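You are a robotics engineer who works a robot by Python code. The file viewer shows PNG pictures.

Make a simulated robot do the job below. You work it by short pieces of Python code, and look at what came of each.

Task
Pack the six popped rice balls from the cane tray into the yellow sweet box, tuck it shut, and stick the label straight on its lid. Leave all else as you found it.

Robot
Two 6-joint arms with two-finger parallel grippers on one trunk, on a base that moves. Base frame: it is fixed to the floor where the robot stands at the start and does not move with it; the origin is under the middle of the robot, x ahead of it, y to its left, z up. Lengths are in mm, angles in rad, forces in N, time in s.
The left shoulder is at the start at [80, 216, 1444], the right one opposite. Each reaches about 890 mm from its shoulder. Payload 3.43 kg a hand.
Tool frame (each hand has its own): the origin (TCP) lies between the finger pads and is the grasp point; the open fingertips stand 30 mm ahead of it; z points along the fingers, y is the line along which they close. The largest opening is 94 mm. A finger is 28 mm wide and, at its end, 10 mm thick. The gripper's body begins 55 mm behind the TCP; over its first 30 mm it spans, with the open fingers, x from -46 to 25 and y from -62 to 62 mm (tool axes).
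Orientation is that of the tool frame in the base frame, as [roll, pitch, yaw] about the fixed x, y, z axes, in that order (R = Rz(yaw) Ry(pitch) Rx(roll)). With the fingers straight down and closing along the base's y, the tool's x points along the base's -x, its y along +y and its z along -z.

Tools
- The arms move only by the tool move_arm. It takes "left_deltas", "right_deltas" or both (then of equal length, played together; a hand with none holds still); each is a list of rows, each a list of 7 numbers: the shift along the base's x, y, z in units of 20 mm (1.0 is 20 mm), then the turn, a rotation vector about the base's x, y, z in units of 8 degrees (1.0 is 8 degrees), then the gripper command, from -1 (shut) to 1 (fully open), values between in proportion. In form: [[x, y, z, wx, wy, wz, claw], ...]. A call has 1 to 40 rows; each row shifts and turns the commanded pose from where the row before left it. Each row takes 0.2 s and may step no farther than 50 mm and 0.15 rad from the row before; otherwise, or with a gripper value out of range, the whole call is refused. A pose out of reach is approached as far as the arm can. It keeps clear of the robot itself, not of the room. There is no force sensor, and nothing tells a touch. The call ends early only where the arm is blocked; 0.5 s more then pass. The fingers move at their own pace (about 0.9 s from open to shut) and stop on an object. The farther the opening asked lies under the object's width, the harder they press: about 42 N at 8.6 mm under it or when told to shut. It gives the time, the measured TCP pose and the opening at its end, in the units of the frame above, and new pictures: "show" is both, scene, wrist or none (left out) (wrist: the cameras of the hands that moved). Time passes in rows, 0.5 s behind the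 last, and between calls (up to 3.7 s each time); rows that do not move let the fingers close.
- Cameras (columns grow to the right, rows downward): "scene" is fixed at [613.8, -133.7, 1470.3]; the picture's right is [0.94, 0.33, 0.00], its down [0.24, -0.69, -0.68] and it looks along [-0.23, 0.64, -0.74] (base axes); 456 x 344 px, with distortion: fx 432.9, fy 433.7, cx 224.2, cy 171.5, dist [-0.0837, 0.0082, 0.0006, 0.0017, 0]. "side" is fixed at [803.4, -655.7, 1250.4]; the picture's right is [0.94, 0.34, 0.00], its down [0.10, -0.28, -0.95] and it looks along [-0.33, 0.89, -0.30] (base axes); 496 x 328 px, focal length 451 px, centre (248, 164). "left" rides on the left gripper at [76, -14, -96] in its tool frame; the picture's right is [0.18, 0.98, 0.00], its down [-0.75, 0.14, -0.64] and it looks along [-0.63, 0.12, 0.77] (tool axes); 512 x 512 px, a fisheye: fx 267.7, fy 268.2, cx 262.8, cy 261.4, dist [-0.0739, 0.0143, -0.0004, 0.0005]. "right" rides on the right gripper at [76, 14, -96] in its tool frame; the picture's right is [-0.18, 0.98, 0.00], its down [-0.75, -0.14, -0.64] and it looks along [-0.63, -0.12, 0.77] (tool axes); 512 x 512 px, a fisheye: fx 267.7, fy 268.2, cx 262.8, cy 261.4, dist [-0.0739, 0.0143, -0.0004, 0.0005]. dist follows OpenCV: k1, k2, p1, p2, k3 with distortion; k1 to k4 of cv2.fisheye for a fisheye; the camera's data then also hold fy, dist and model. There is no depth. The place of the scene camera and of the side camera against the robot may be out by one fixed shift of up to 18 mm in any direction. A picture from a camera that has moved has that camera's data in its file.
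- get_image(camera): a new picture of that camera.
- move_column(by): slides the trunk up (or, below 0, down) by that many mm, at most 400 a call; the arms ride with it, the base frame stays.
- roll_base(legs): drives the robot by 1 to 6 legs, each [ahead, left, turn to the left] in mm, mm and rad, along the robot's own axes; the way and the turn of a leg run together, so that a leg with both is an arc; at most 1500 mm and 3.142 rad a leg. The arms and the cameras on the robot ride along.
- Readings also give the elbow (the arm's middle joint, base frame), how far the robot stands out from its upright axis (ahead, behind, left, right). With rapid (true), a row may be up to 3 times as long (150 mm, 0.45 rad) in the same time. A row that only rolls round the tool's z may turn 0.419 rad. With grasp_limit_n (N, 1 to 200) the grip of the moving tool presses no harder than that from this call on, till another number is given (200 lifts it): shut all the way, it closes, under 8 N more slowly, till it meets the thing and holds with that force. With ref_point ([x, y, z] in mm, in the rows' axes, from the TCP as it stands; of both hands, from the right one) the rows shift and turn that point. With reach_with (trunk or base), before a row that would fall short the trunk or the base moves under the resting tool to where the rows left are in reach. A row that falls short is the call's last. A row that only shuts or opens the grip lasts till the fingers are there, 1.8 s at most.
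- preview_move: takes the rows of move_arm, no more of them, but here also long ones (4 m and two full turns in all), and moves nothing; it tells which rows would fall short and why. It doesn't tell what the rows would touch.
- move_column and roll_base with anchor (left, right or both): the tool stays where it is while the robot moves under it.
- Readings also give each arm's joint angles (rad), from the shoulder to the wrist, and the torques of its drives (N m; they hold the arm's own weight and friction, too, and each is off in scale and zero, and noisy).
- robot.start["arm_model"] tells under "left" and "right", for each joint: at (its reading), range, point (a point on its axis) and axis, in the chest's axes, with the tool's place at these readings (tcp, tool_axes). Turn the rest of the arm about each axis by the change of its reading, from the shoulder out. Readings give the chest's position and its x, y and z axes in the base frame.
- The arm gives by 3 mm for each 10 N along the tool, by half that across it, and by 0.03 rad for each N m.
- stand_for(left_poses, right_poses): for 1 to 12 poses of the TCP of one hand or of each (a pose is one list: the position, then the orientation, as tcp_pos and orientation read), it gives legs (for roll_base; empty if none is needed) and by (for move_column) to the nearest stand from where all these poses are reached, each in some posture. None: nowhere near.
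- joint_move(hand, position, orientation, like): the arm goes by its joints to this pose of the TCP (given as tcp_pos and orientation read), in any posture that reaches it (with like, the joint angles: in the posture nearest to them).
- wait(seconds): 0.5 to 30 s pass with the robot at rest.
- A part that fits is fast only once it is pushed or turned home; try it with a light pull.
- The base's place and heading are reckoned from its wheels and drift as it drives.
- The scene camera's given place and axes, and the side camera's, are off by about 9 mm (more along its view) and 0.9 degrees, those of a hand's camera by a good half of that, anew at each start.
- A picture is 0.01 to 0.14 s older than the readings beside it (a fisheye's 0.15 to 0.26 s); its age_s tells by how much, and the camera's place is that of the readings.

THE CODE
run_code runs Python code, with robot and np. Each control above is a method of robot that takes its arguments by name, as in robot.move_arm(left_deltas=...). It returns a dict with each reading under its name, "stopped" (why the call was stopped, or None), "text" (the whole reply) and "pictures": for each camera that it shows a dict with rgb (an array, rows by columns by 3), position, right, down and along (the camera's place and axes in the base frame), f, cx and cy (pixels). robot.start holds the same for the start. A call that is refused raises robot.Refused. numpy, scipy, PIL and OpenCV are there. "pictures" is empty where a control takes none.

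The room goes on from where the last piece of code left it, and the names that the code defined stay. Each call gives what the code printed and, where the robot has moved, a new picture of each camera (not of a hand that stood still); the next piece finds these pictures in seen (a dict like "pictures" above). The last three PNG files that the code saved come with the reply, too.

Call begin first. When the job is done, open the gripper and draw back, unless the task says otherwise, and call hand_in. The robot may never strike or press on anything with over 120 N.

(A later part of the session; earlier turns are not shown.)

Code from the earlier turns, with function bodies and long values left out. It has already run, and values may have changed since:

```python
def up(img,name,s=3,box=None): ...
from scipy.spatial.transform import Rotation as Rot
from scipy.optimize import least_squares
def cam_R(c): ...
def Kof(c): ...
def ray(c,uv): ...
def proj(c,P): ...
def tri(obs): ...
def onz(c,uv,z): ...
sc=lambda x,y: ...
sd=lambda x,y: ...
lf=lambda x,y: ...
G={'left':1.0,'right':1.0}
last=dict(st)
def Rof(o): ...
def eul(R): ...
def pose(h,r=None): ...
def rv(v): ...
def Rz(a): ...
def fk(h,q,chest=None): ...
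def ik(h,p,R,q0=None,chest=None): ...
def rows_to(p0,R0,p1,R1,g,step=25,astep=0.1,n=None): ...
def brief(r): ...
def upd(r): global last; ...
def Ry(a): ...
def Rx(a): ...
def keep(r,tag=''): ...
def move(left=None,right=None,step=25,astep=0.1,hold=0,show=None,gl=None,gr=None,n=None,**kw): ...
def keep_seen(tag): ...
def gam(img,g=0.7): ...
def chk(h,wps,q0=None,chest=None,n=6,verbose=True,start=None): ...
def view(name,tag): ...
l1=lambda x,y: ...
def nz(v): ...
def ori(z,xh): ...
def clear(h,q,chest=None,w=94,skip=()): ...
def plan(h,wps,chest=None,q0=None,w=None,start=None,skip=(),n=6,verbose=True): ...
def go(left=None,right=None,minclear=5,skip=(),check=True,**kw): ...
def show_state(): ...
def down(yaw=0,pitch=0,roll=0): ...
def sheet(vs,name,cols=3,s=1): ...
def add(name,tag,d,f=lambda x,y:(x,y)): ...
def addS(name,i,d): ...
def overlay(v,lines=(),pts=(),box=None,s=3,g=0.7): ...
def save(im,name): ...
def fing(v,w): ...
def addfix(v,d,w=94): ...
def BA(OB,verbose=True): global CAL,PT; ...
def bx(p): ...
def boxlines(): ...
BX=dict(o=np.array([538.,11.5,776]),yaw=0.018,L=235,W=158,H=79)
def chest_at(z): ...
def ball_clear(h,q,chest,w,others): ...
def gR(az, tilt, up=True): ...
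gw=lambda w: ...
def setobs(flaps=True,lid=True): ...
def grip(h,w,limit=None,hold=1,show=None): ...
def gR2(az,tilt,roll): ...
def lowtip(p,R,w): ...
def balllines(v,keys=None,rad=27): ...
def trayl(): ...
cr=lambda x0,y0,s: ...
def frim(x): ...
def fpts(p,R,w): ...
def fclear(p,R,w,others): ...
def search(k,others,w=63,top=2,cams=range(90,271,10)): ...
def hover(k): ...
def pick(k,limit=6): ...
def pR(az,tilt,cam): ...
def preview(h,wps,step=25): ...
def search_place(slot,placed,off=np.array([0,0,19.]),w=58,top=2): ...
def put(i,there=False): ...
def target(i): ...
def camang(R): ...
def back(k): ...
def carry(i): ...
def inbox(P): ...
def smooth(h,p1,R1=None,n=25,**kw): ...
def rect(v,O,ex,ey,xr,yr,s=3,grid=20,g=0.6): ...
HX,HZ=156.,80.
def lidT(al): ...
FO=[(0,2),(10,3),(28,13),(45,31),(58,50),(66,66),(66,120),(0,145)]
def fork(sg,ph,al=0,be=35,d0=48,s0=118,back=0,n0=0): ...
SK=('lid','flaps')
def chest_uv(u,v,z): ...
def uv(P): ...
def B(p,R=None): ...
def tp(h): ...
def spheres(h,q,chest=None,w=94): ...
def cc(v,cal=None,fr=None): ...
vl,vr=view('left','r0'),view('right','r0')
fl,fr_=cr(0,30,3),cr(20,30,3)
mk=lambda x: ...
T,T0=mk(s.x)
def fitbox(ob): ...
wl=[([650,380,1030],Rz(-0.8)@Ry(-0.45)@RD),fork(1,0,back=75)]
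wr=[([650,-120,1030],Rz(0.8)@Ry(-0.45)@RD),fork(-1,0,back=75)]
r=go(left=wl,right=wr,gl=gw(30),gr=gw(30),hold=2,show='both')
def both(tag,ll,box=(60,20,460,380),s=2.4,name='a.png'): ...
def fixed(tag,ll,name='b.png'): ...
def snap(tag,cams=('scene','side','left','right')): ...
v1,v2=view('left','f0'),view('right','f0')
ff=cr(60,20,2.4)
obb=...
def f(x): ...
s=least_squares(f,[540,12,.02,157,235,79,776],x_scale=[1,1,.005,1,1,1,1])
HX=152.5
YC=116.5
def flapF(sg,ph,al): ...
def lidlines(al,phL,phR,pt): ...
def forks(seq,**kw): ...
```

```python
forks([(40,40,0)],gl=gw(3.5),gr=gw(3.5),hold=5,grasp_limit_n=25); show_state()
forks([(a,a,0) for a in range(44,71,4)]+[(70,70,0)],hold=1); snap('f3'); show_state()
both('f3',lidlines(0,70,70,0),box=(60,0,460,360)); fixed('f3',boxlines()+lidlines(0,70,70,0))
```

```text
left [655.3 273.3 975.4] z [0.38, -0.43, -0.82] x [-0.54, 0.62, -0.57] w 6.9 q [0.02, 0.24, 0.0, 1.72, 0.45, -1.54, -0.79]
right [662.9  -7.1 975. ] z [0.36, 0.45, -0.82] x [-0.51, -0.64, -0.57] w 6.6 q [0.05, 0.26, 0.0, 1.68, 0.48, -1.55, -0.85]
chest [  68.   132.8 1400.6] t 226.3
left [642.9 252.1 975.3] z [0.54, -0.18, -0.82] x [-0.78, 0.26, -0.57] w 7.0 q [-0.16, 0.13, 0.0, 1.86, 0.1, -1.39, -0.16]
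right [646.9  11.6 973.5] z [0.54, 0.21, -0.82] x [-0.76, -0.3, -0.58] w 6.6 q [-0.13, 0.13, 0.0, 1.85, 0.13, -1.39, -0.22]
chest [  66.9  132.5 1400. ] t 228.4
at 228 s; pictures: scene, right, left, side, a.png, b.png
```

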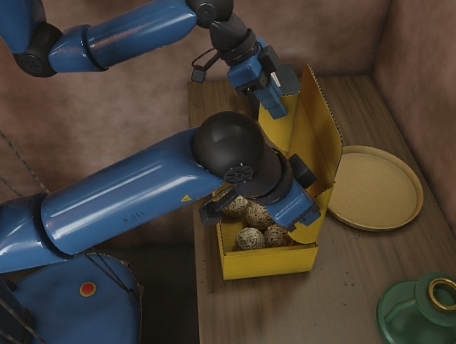

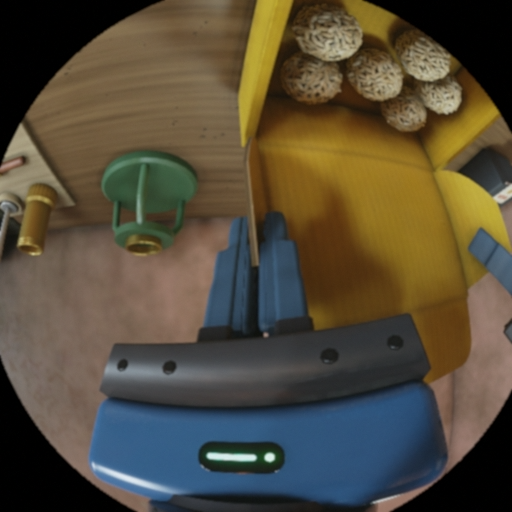

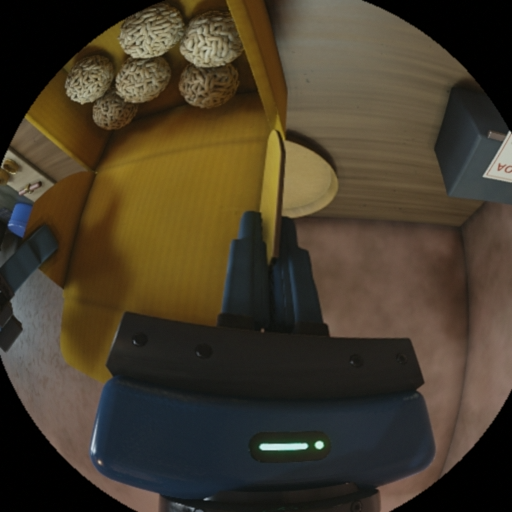

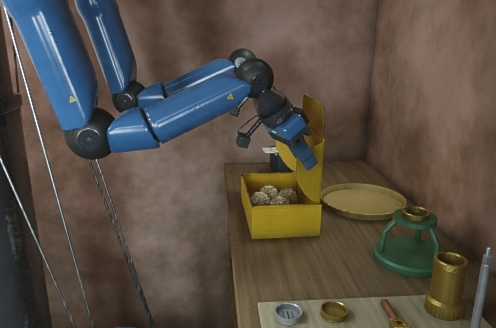

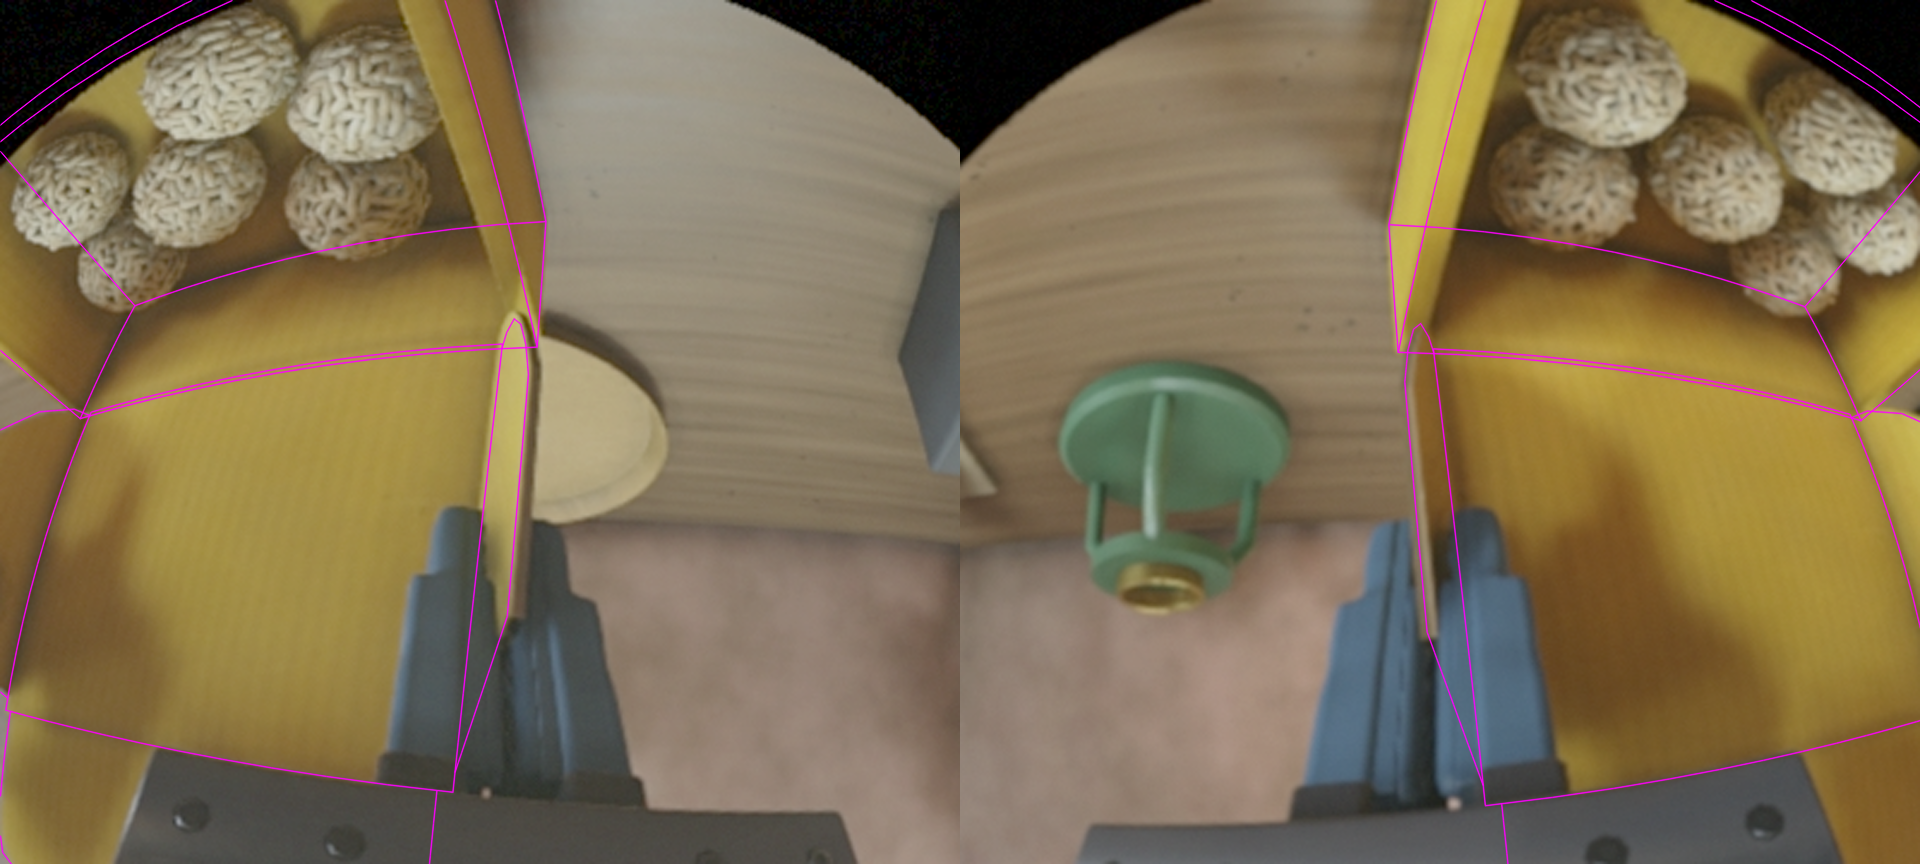

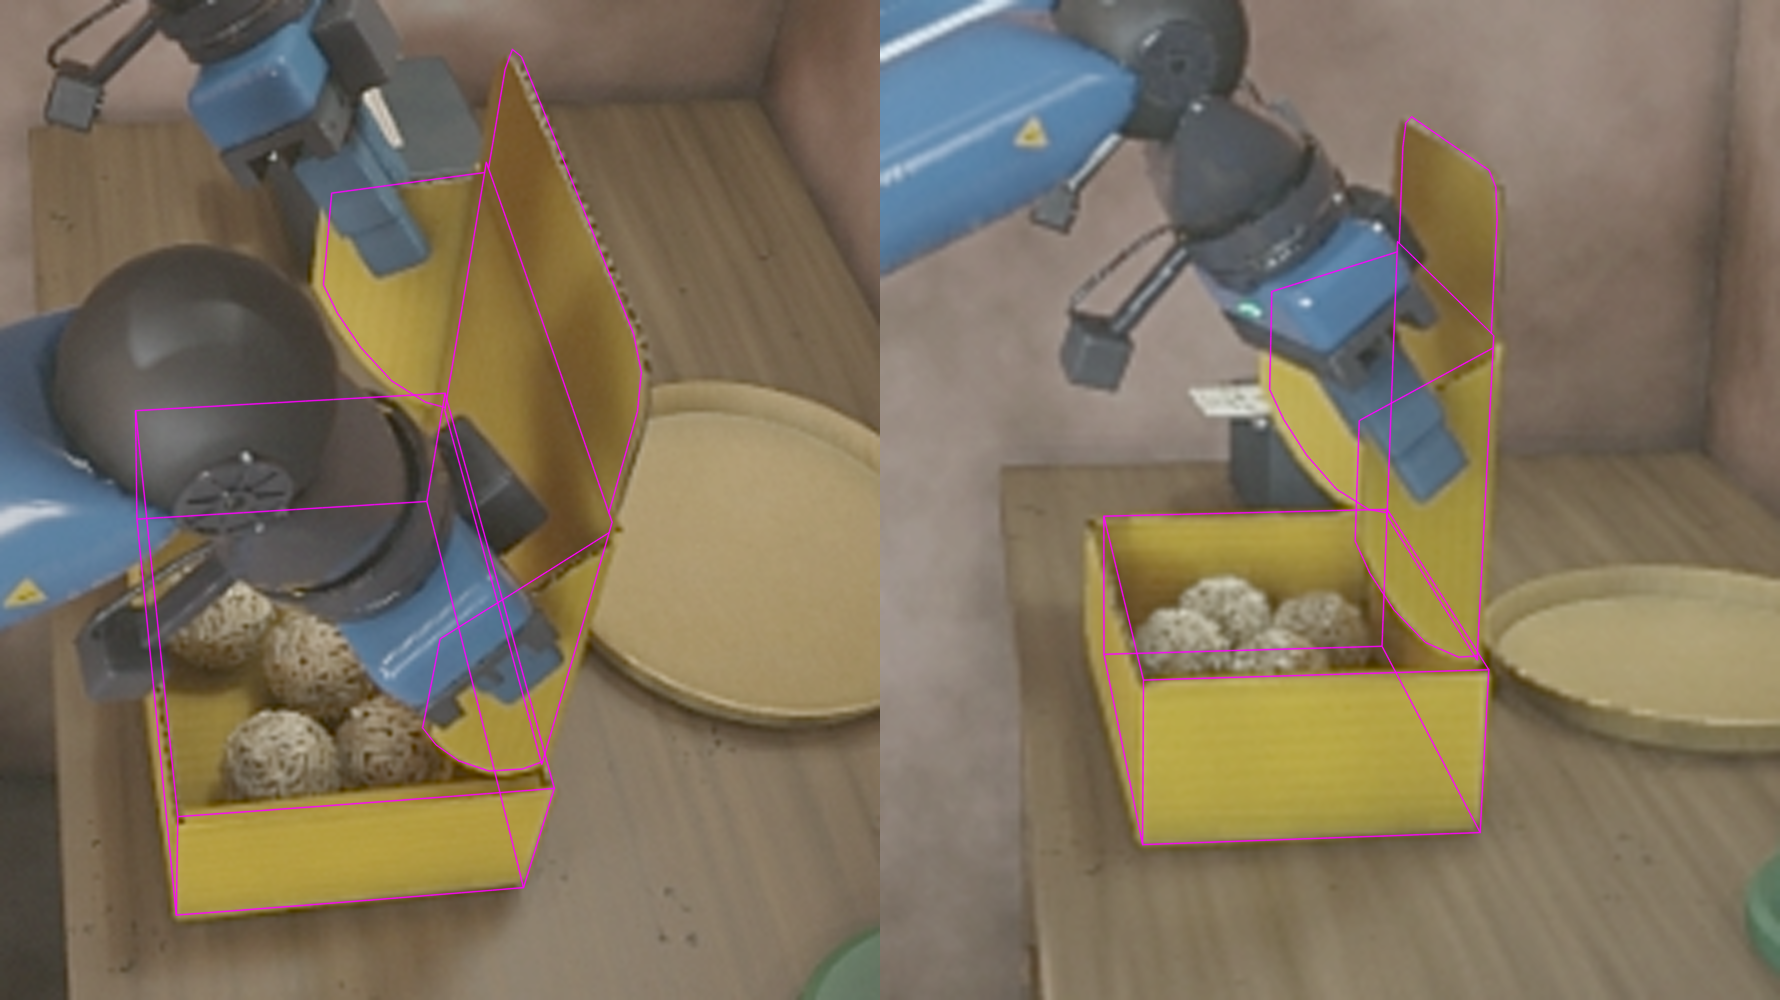

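```python
def wd(): return last['left_gripper_width'],last['right_gripper_width']
for a in(80,90,100,106):
    r=forks([(a-5,a-5,0),(a,a,0)],hold=1); print(a,wd(),[l for l in r['text'].split('\n') if 'reach' in l])
snap('f4')
for a in(98,90,82,74,66):
    r=forks([(a+4,a+4,0),(a,a,0)],hold=1); print(a,wd())
snap('f5')
both('f4',lidlines(0,106,106,0),box=(60,0,460,360)); fixed('f4',boxlines()+lidlines(0,106,106,0))
```

```text
80 (7.1, 6.9) []
90 (6.9, 6.9) []
100 (6.9, 6.8) []
106 (6.9, 6.7) []
98 (6.9, 6.7)
90 (6.9, 6.7)
82 (6.9, 6.7)
74 (6.9, 6.7)
66 (6.9, 6.8)
at 237 s; pictures: scene, right, left, side, a.png, b.png
```

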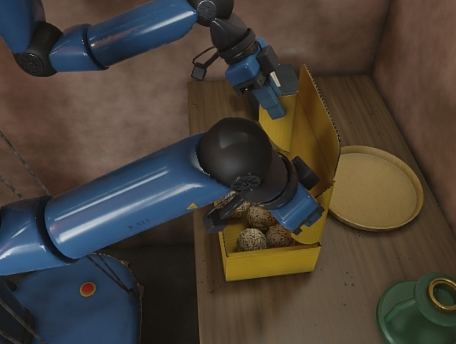

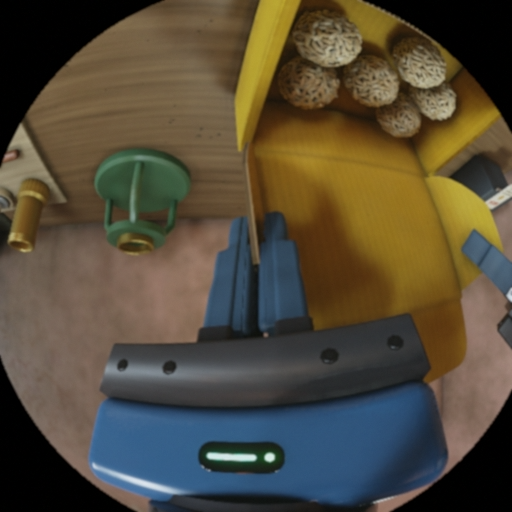

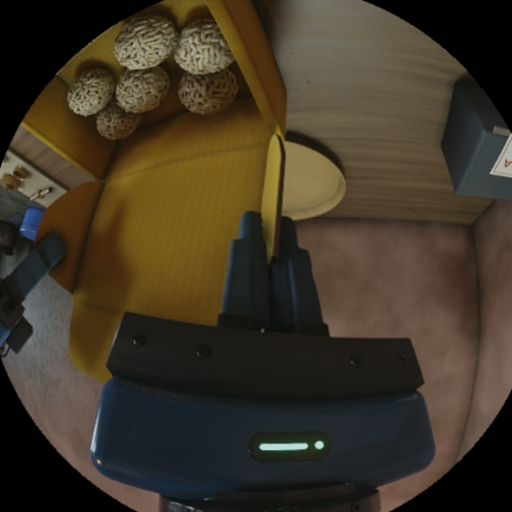

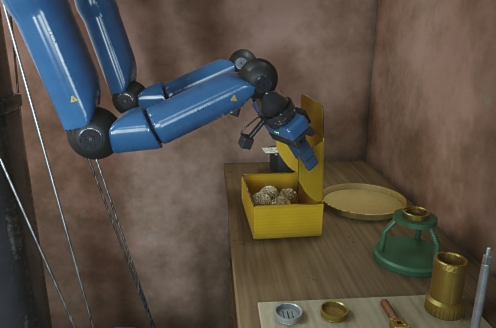

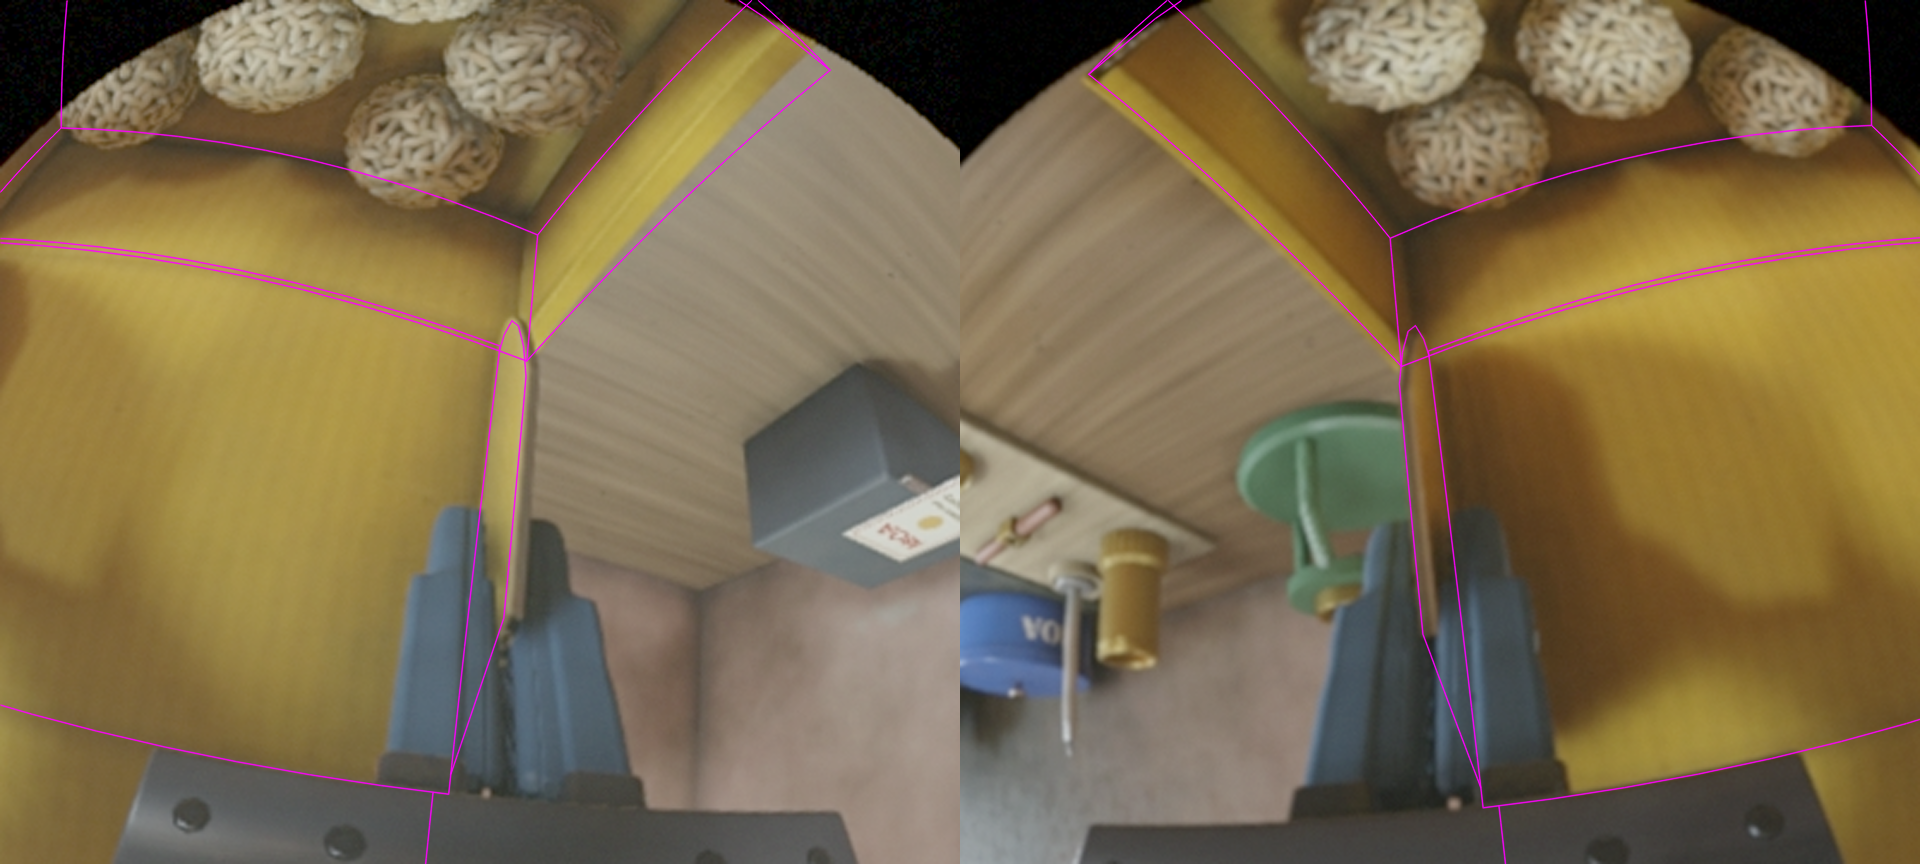

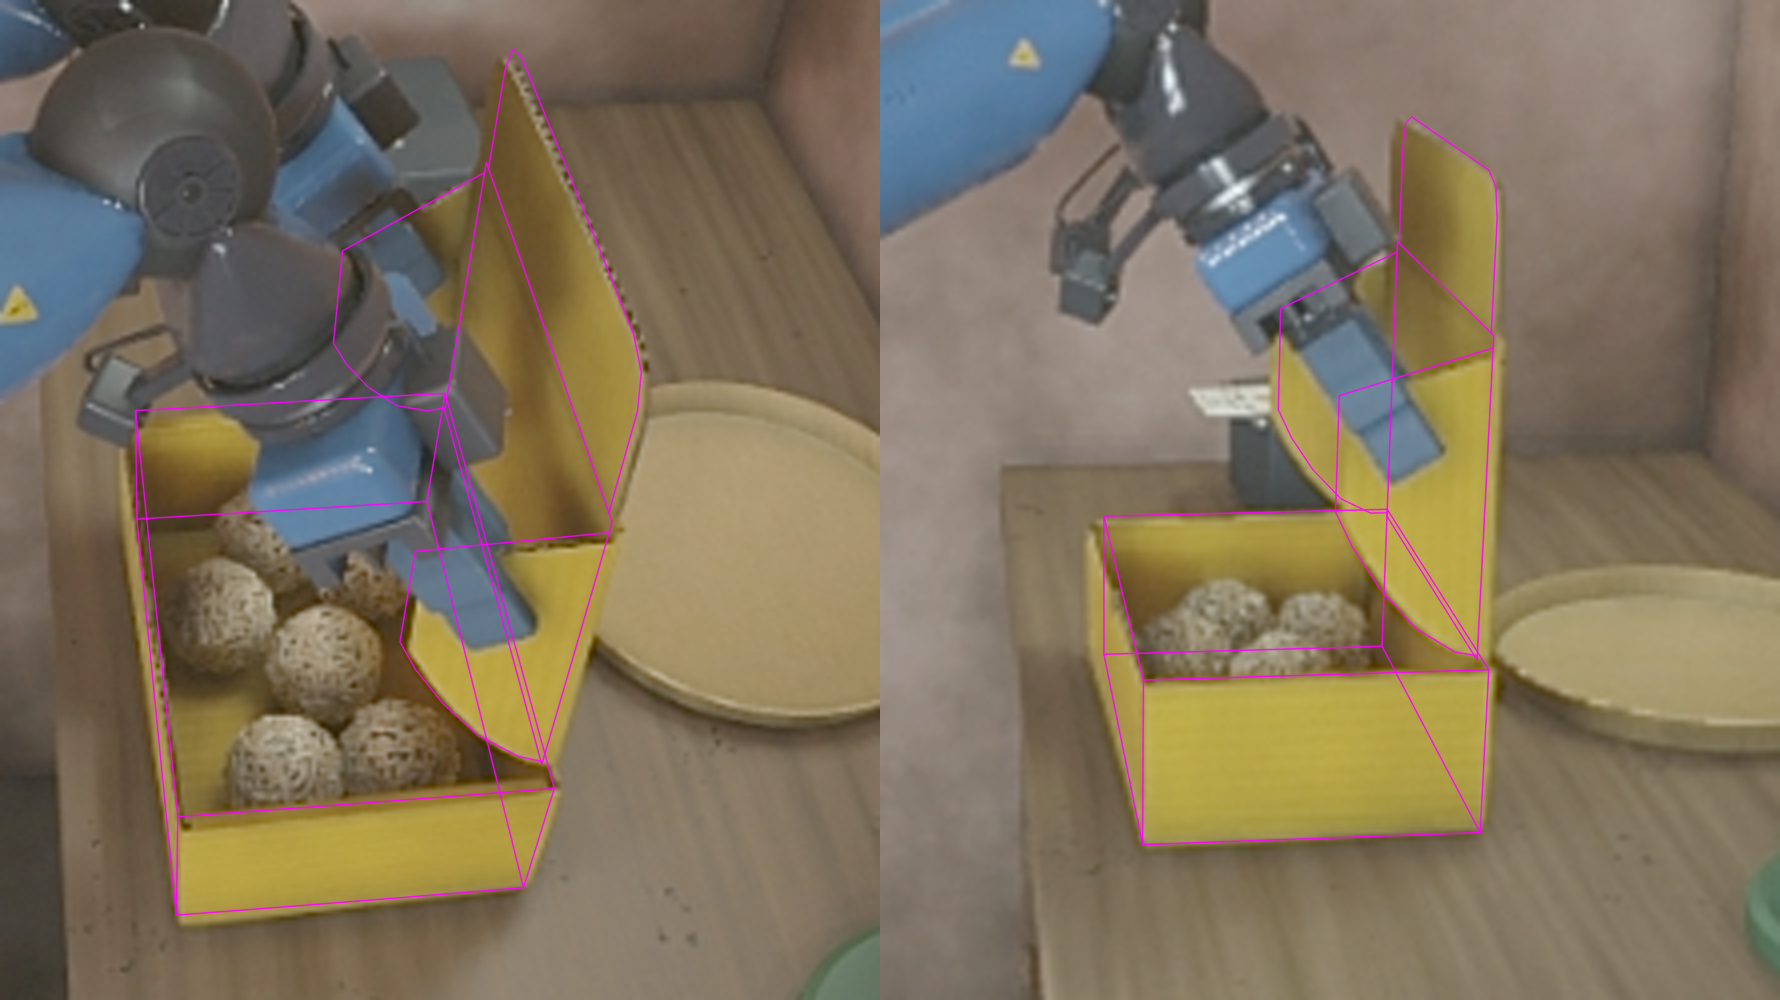

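```python
forks([(66,66,0)],gl=gw(26),gr=gw(26),hold=6); snap('f6'); print(wd())
both('f6',lidlines(0,66,66,0),box=(60,0,460,360)); fixed('f6',boxlines()+lidlines(0,66,66,0))
```

```text
off target left [ 0.6  2.5 -5.5] 0.016
(25.9, 25.9)
at 239 s; pictures: scene, right, left, side, a.png, b.png
```

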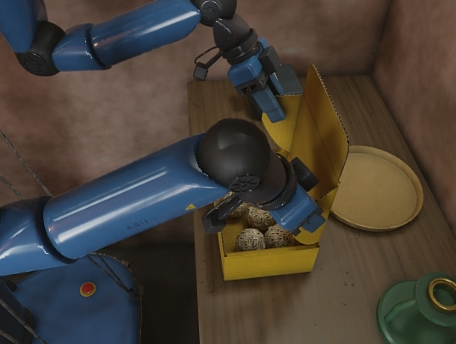

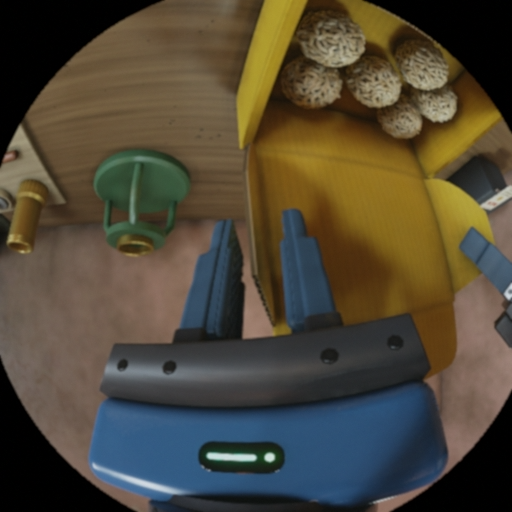

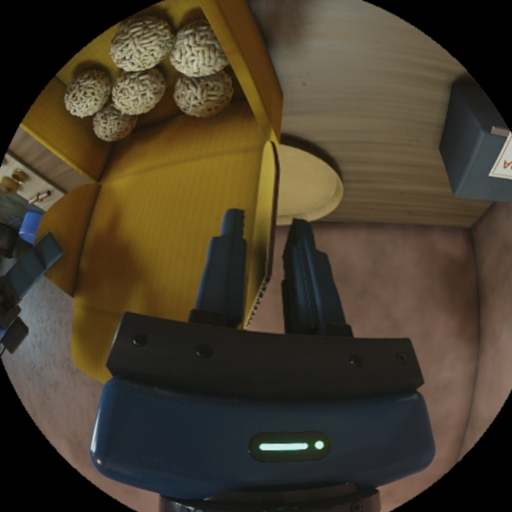

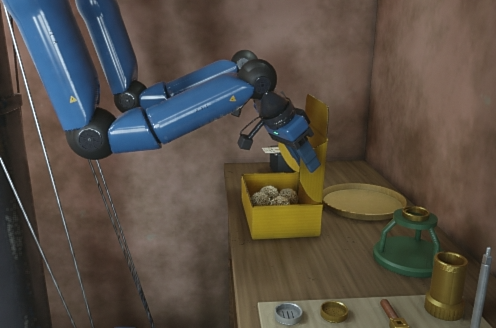

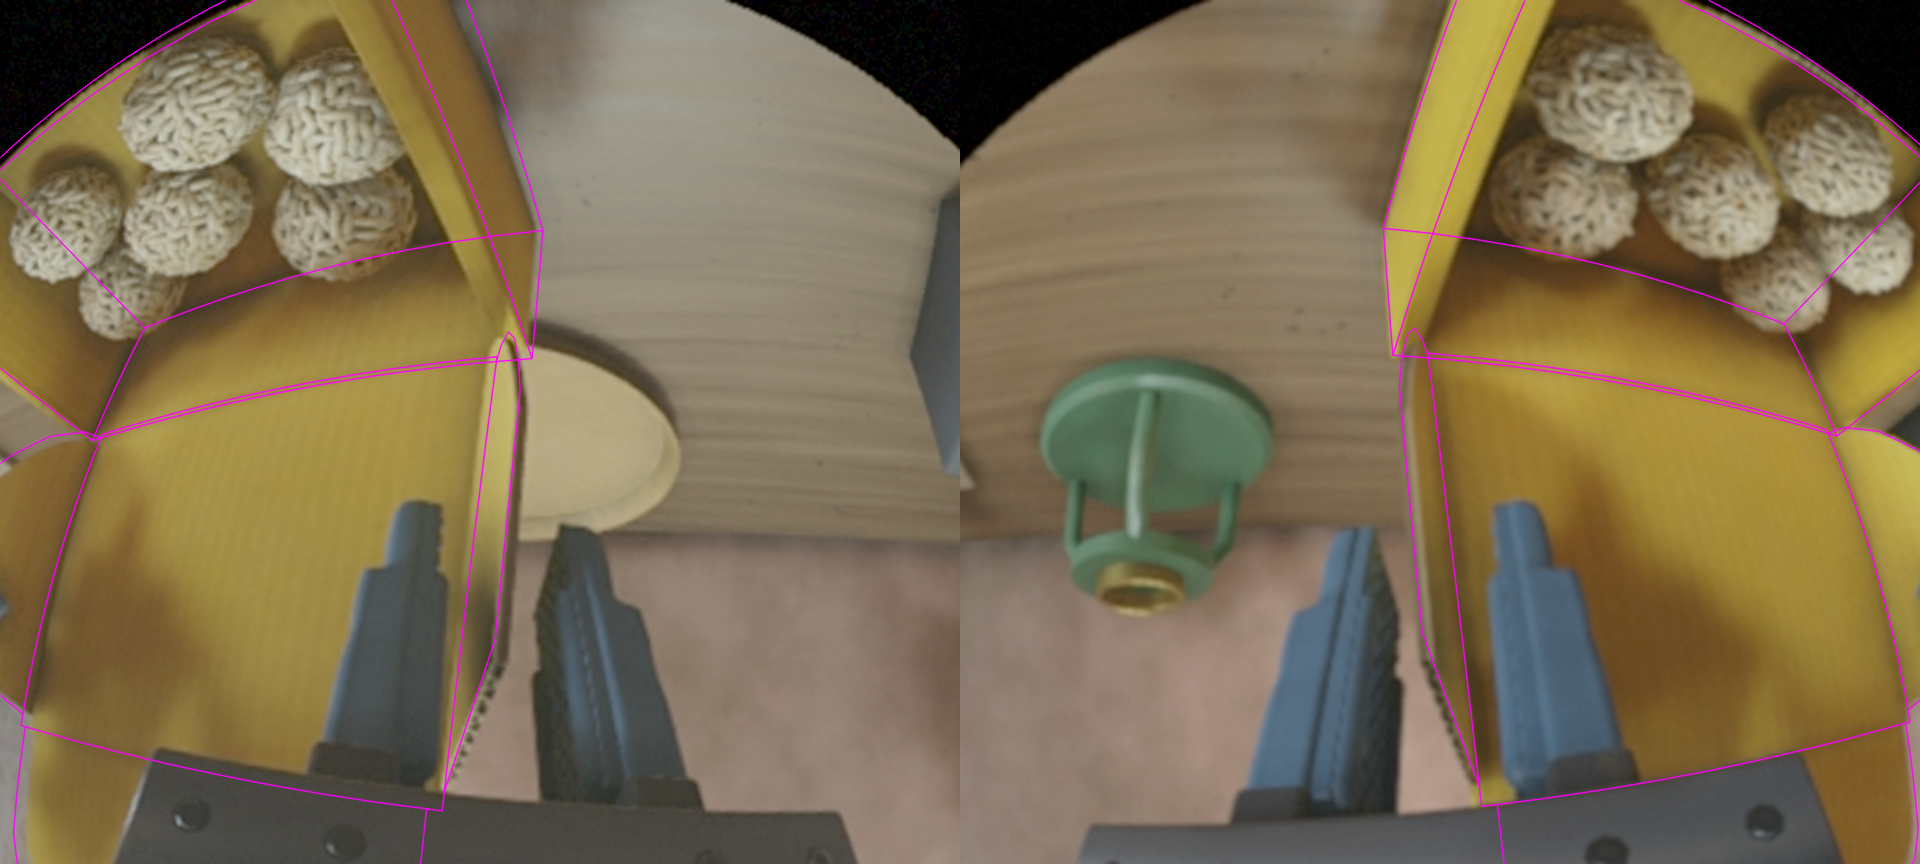

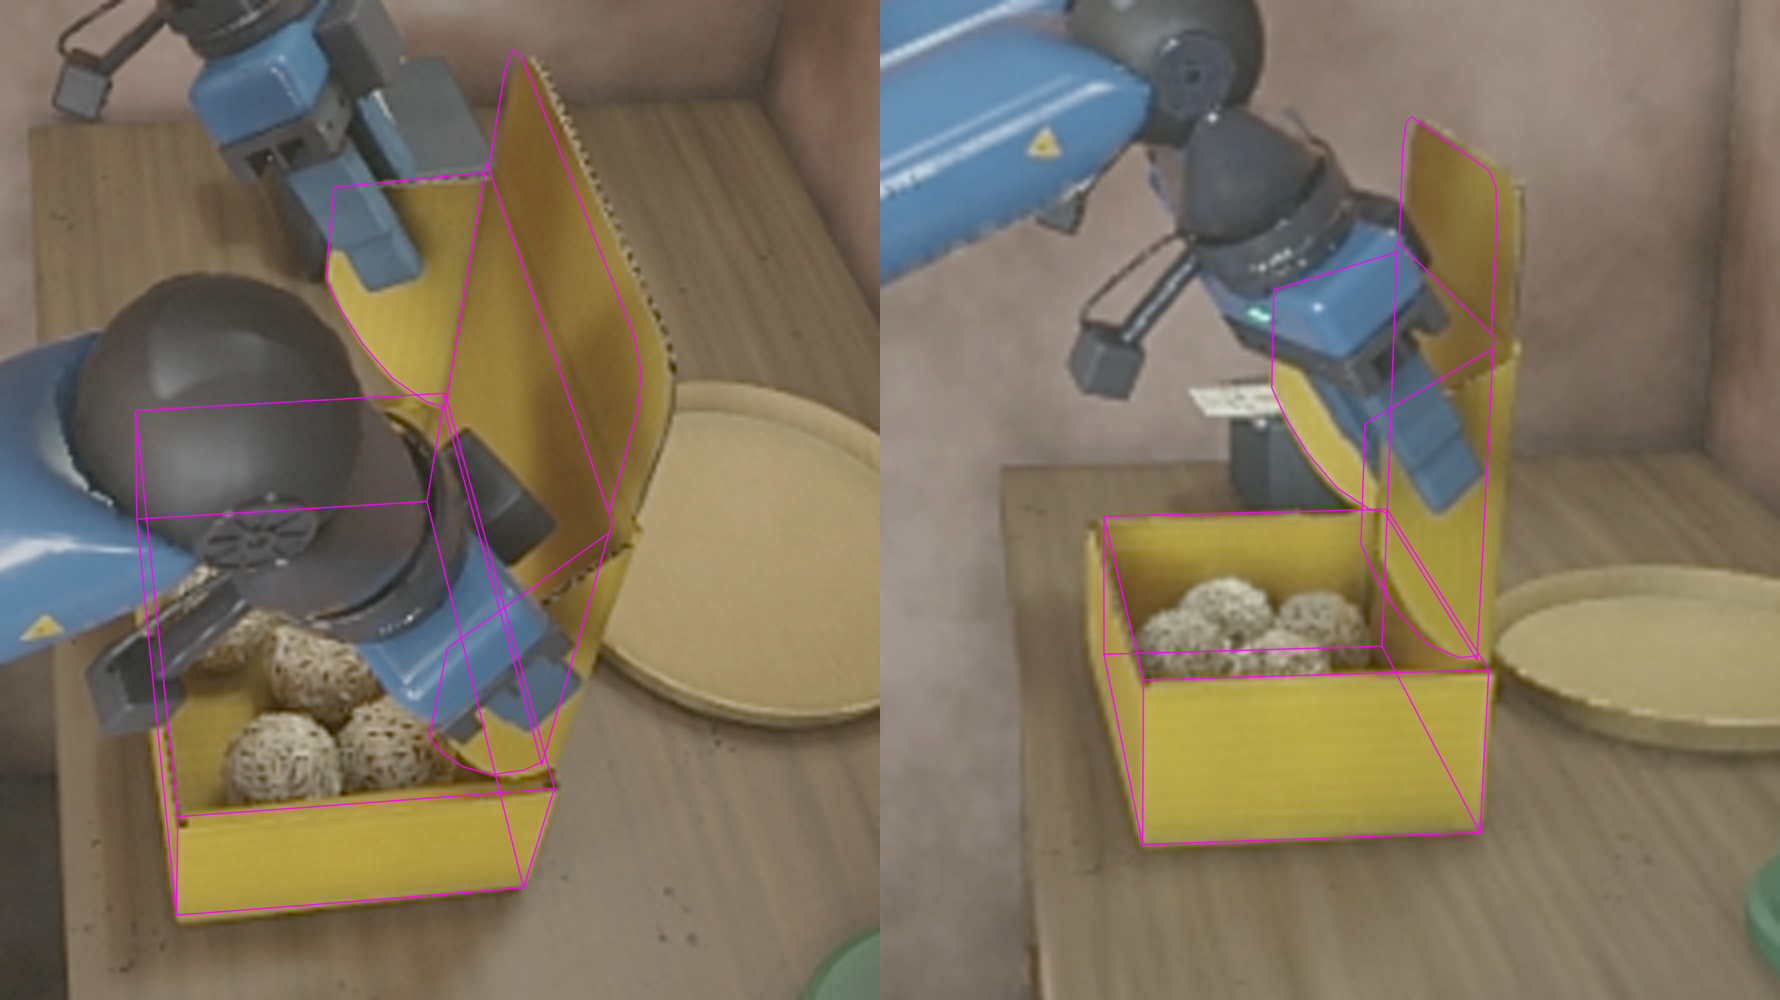

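```python
CMD={}
def sync(*hs):
    for h in hs or('left','right'): CMD[h]=pose(h)
sync()
def move(left=None,right=None,step=25,astep=0.1,hold=0,show=None,gl=None,gr=None,n=None,**kw):
    W={'left':left,'right':right}
    if gl is not None: G['left']=gl
    if gr is not None: G['right']=gr
    hs=[h for h in W if W[h] is not None]
    for h in hs:
        if isinstance(W[h],tuple): W[h]=[W[h]]
    cur={h:CMD[h] for h in hs}; out={h:[] for h in hs}
    for i in range(len(W[hs[0]])):
        tg={h:(np.array(W[h][i][0],float) if W[h][i][0] is not None else cur[h][0],W[h][i][1] if W[h][i][1] is not None else cur[h][1]) for h in hs}
        m=n or max(len(rows_to(*cur[h],*tg[h],0,step,astep)) for h in hs)
        for h in hs:
            out[h]+=rows_to(*cur[h],*tg[h],G[h],n=m); cur[h]=tg[h]
    for h in hs: out[h]+=[[0,0,0,0,0,0,G[h]]]*hold
    N=len(out[hs[0]])
    for s in range(0,N,40):
        a={h+'_deltas':[[float(x) for x in row] for row in out[h][s:s+40]] for h in hs}
        if show and s+40>=N: a['show']=show
        r=upd(robot.move_arm(**a,**kw))
        short=[l for l in r['text'].split('\n') if 'out of reach' in l]
        if r['stopped'] or short:
            sync(*hs); show_state(); raise RuntimeError(f"STOPPED {r['stopped']} {short}")
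    for h in hs:
        CMD[h]=cur[h]; p,R=pose(h); e=T.T@(p-cur[h][0]); ea=T.T@Rot.from_matrix(R@cur[h][1].T).as_rotvec()
        if np.linalg.norm(e)>2.5 or np.linalg.norm(ea)>0.02: print('off cmd',h,e,np.degrees(ea))
    return r
def cmd(h): return uv(CMD[h][0]),T.T@CMD[h][1]
def fitlid(ob,al0=0,pt0=0,fit=(1,1,1,1,0)):
    """ob: (view, kind, coords, pixel); kind b: box corner in units, l: (y,s) on lid, t: (y,t) on tuck"""
    x0=np.array([*BX['o'][:2],BX['yaw'],np.radians(al0),np.radians(pt0)]); m=np.array(fit,bool)
    def f(z):
        x=x0.copy(); x[m]=z; es,en=lidT(x[3]); out=[]
        for v,k,c,q in ob:
            if k=='b': P=np.array(c)*[155,233,78]+[0,0,2]
            else:
                P=np.array([HX,YC+c[0],HZ])+(es*c[1] if k=='l' else es*150.5+c[1]*(np.cos(x[4])*es+np.sin(x[4])*en))
            out.append((proj(cc(v),np.r_[x[:2],776]+Rz(x[2])@P)[0]-q)*(1 if v['name'] in('left','right') else 2))
        return np.ravel(out)
    s=least_squares(f,x0[m],x_scale=np.array([1,1,.005,.01,.02])[m]); x=x0.copy(); x[m]=s.x
    print('o',x[:2],'yaw',round(x[2],3),'al',round(np.degrees(x[3]),1),'pt',round(np.degrees(x[4]),1),'res',s.fun)
    BX['o']=np.r_[x[:2],776]; BX['yaw']=x[2]; return np.degrees(x[3:])
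fs=cr(180,50,4); _fd=cr(200,70,5); fd=lambda x,y:_fd(x-880,y); _fh=cr(60,0,2.4); fhl=_fh; fhr=lambda x,y:_fh(x-960,y)
vs,vd,va,vb=[view(n,'f6') for n in('scene','side','left','right')]
AL,_=fitlid([(vs,'b',(0,0,0),fs(178,920)),(vs,'b',(1,0,0),fs(527,889)),(vs,'b',(1,0,1),fs(556,785)),(vs,'l',(-104.5,150.5),fs(638,520)),
 (vd,'b',(0,1,1),fd(1086,523)),(vd,'b',(0,0,1),fd(1143,683)),(vd,'b',(0,0,0),fd(1143,847)),(vd,'b',(1,0,0),fd(1485,833)),(vd,'b',(1,0,1),fd(1495,668)),(vd,'l',(-104.5,150.5),fd(1517,343)),
 (va,'b',(1,1,0),fhl(527,235)),(va,'b',(1,1,1),fhl(520,355)),(vb,'b',(1,0,0),fhr(1382,228)),(vb,'b',(1,0,1),fhr(1390,355))])
both('f6',lidlines(AL,63,63,0),box=(60,0,460,360)); fixed('f6',boxlines()+lidlines(AL,63,63,0))
```

```text
o [540.7   8.2] yaw 0.044 al -3.5 pt 0.0 res [ 0.1  1.  -0.6 -0.5  0.1  3.1  0.5  1.9  4.1 -1.7  0.9  0.3  0.6 -0.9
 -1.2 -1.4 -1.8  1.  -0.5 -2.8  3.9 -3.8  1.8 -1.7 -1.3  1.2 -1.1  0.2]
at 239 s; pictures: a.png, b.png
```

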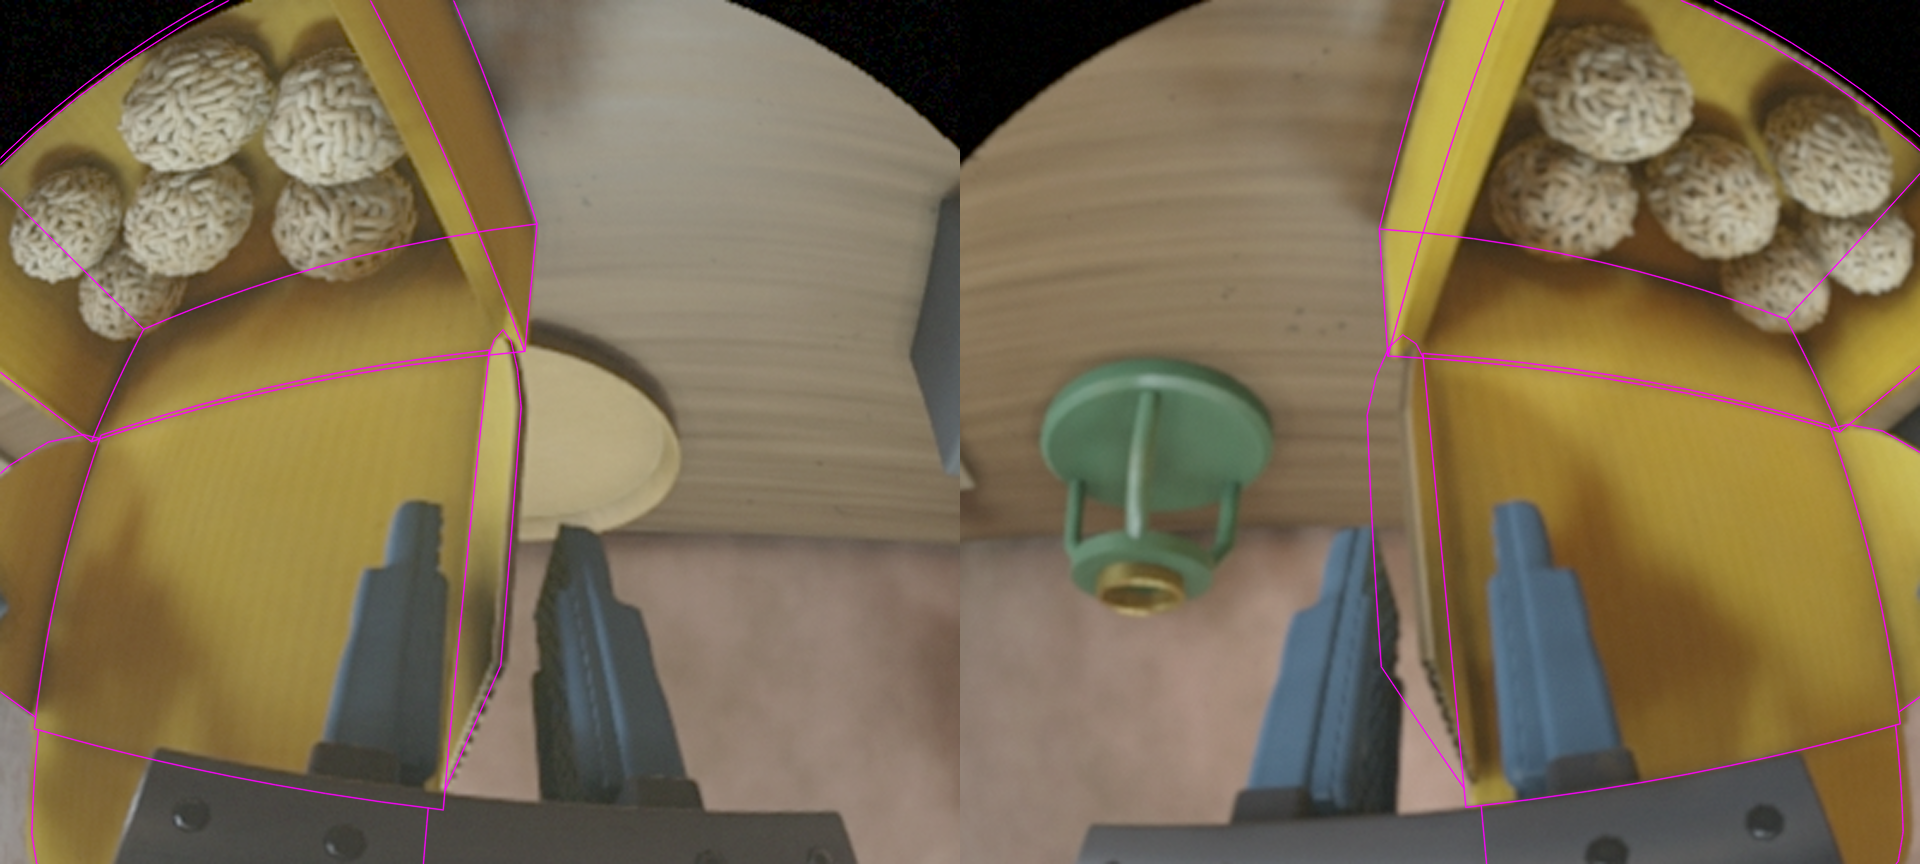

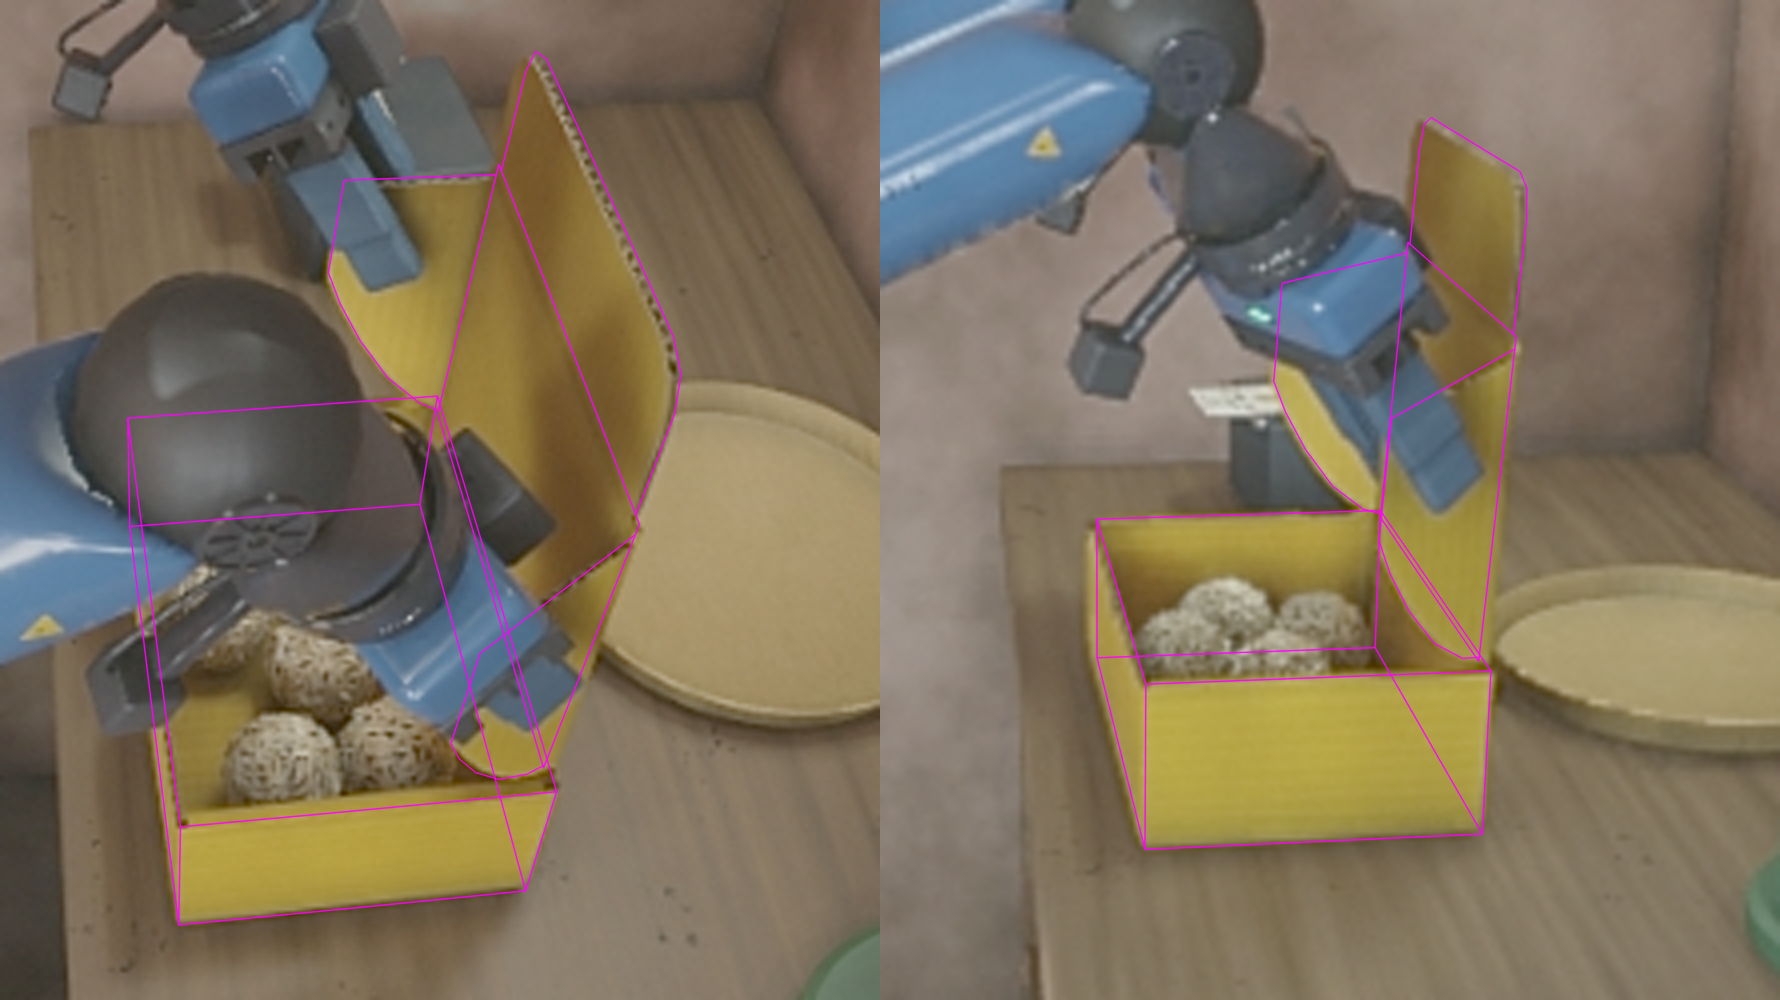

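```python
BX.update(o=np.array([541.,9,776]),yaw=0.052); setobs()
ca,cb=cc(va),cc(vb)
for a,b in[((195,103),(1828,157)),((335,118),(1862,245)),((345,215),(1775,285)),((188,220),(1712,197)),((65,222),(1612,92)),((130,295),(1563,198))]:
    P,e=tri([(ca,fhl(*a)),(cb,fhr(*b))]); print(inbox(P),e)
def tfork(pt,al,y0=-30,t0=52,ga=30,back=0,dy=0):
    es,en=lidT(np.radians(al)); pt,ga=np.radians([pt,ga]); et=np.cos(pt)*es+np.sin(pt)*en; ey=np.array([0,1.,0]); Rb=Rz(BX['yaw'])
    z=-np.cos(ga)*et+np.sin(ga)*ey; x=-np.cos(ga)*ey-np.sin(ga)*et
    return bx(np.array([HX,YC+y0+dy,HZ])+es*150.5+et*t0-z*back),ori(Rb@z,Rb@x)
wl=[fork(1,63,AL,be=50,d0=52,s0=110),fork(1,63,AL,be=75,d0=54,s0=95)]
plan('left',wl,skip=SK,w=26)
wr=[fork(-1,70,AL,back=70),([640,-70,1080],ori([0.35,0.5,-0.8],[-.3,-1,0])),tfork(0,AL,dy=-110,t0=60),tfork(0,AL),tfork(35,AL),tfork(70,AL),tfork(108,AL),tfork(68,AL),tfork(68,AL,back=70)]
plan('right',wr,skip=SK,w=26);
```

```text
[ 35.5 145.9  34.5] [0.5, 0.5]
[ 64.9 189.7  39.2] [0.9, 0.9]
[112.  170.1  33.3] [1.5, 1.5]
[ 81.3 111.1  35.5] [1.5, 1.5]
[50.3 54.6 33.6] [0.1, 0.1]
[103.6  55.3  36.2] [2.2, 2.2]
left 0 [-0.08, 0.03, 0.0, 1.88, 0.3, -1.14, -0.35] [('finger/bL', 83), ('finger/bback', 88), ('cam/bL', 111)]
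left 1 [-0.03, -0.12, 0.0, 1.74, 0.8, -0.55, -0.83] [('cam/bL', 47), ('cam/bfront', 52), ('finger/bL', 77)]
ik err 0.0
right 0 [-0.08, 0.17, 0.0, 2.04, 0.18, -1.68, -0.24] [('finger/bR', 98), ('finger/bback', 104), ('finger/green', 119)]
right 1 [0.22, 0.34, 0.0, 1.91, 0.63, -1.89, -1.25] [('finger/bR', 157), ('finger/green', 158), ('finger/bback', 168)]
right 2 [0.05, 0.72, 0.0, 1.25, 0.58, -2.01, -1.41] [('finger/green', 155), ('finger/bR', 179), ('finger/bback', 180)]
right 3 [-0.14, 0.71, 0.0, 1.24, 0.56, -1.91, -1.25] [('finger/green', 165), ('finger/bback', 171), ('finger/bR', 177)]
right 4 [-0.17, 0.32, 0.0, 1.8, 0.45, -1.52, -1.48] [('finger/bback', 159), ('finger/bR', 176), ('cam/green', 196)]
right 5 [-0.2, -0.0, 0.0, 1.88, 0.56, -0.77, -1.93] [('body/bR', 136), ('body/bfront', 139), ('finger/bback', 140)]
right 6 [-0.25, -0.07, 0.0, 1.69, 1.35, -0.28, -3.0] [('body/bfront', 91), ('body/bR', 92), ('wrist/bfront', 109)]
right 7 [-0.2, 0.01, 0.0, 1.89, 0.53, -0.81, -1.88] [('body/bfront', 91), ('body/bR', 91), ('wrist/bfront', 109)]
right 8 [-0.11, -0.13, 0.0, 2.12, 0.58, -0.93, -1.91] [('body/bR', 143), ('body/bfront', 145), ('finger/bback', 146)]
ik err 52.2
at 239 s; pictures: none, as the robot has not moved
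```

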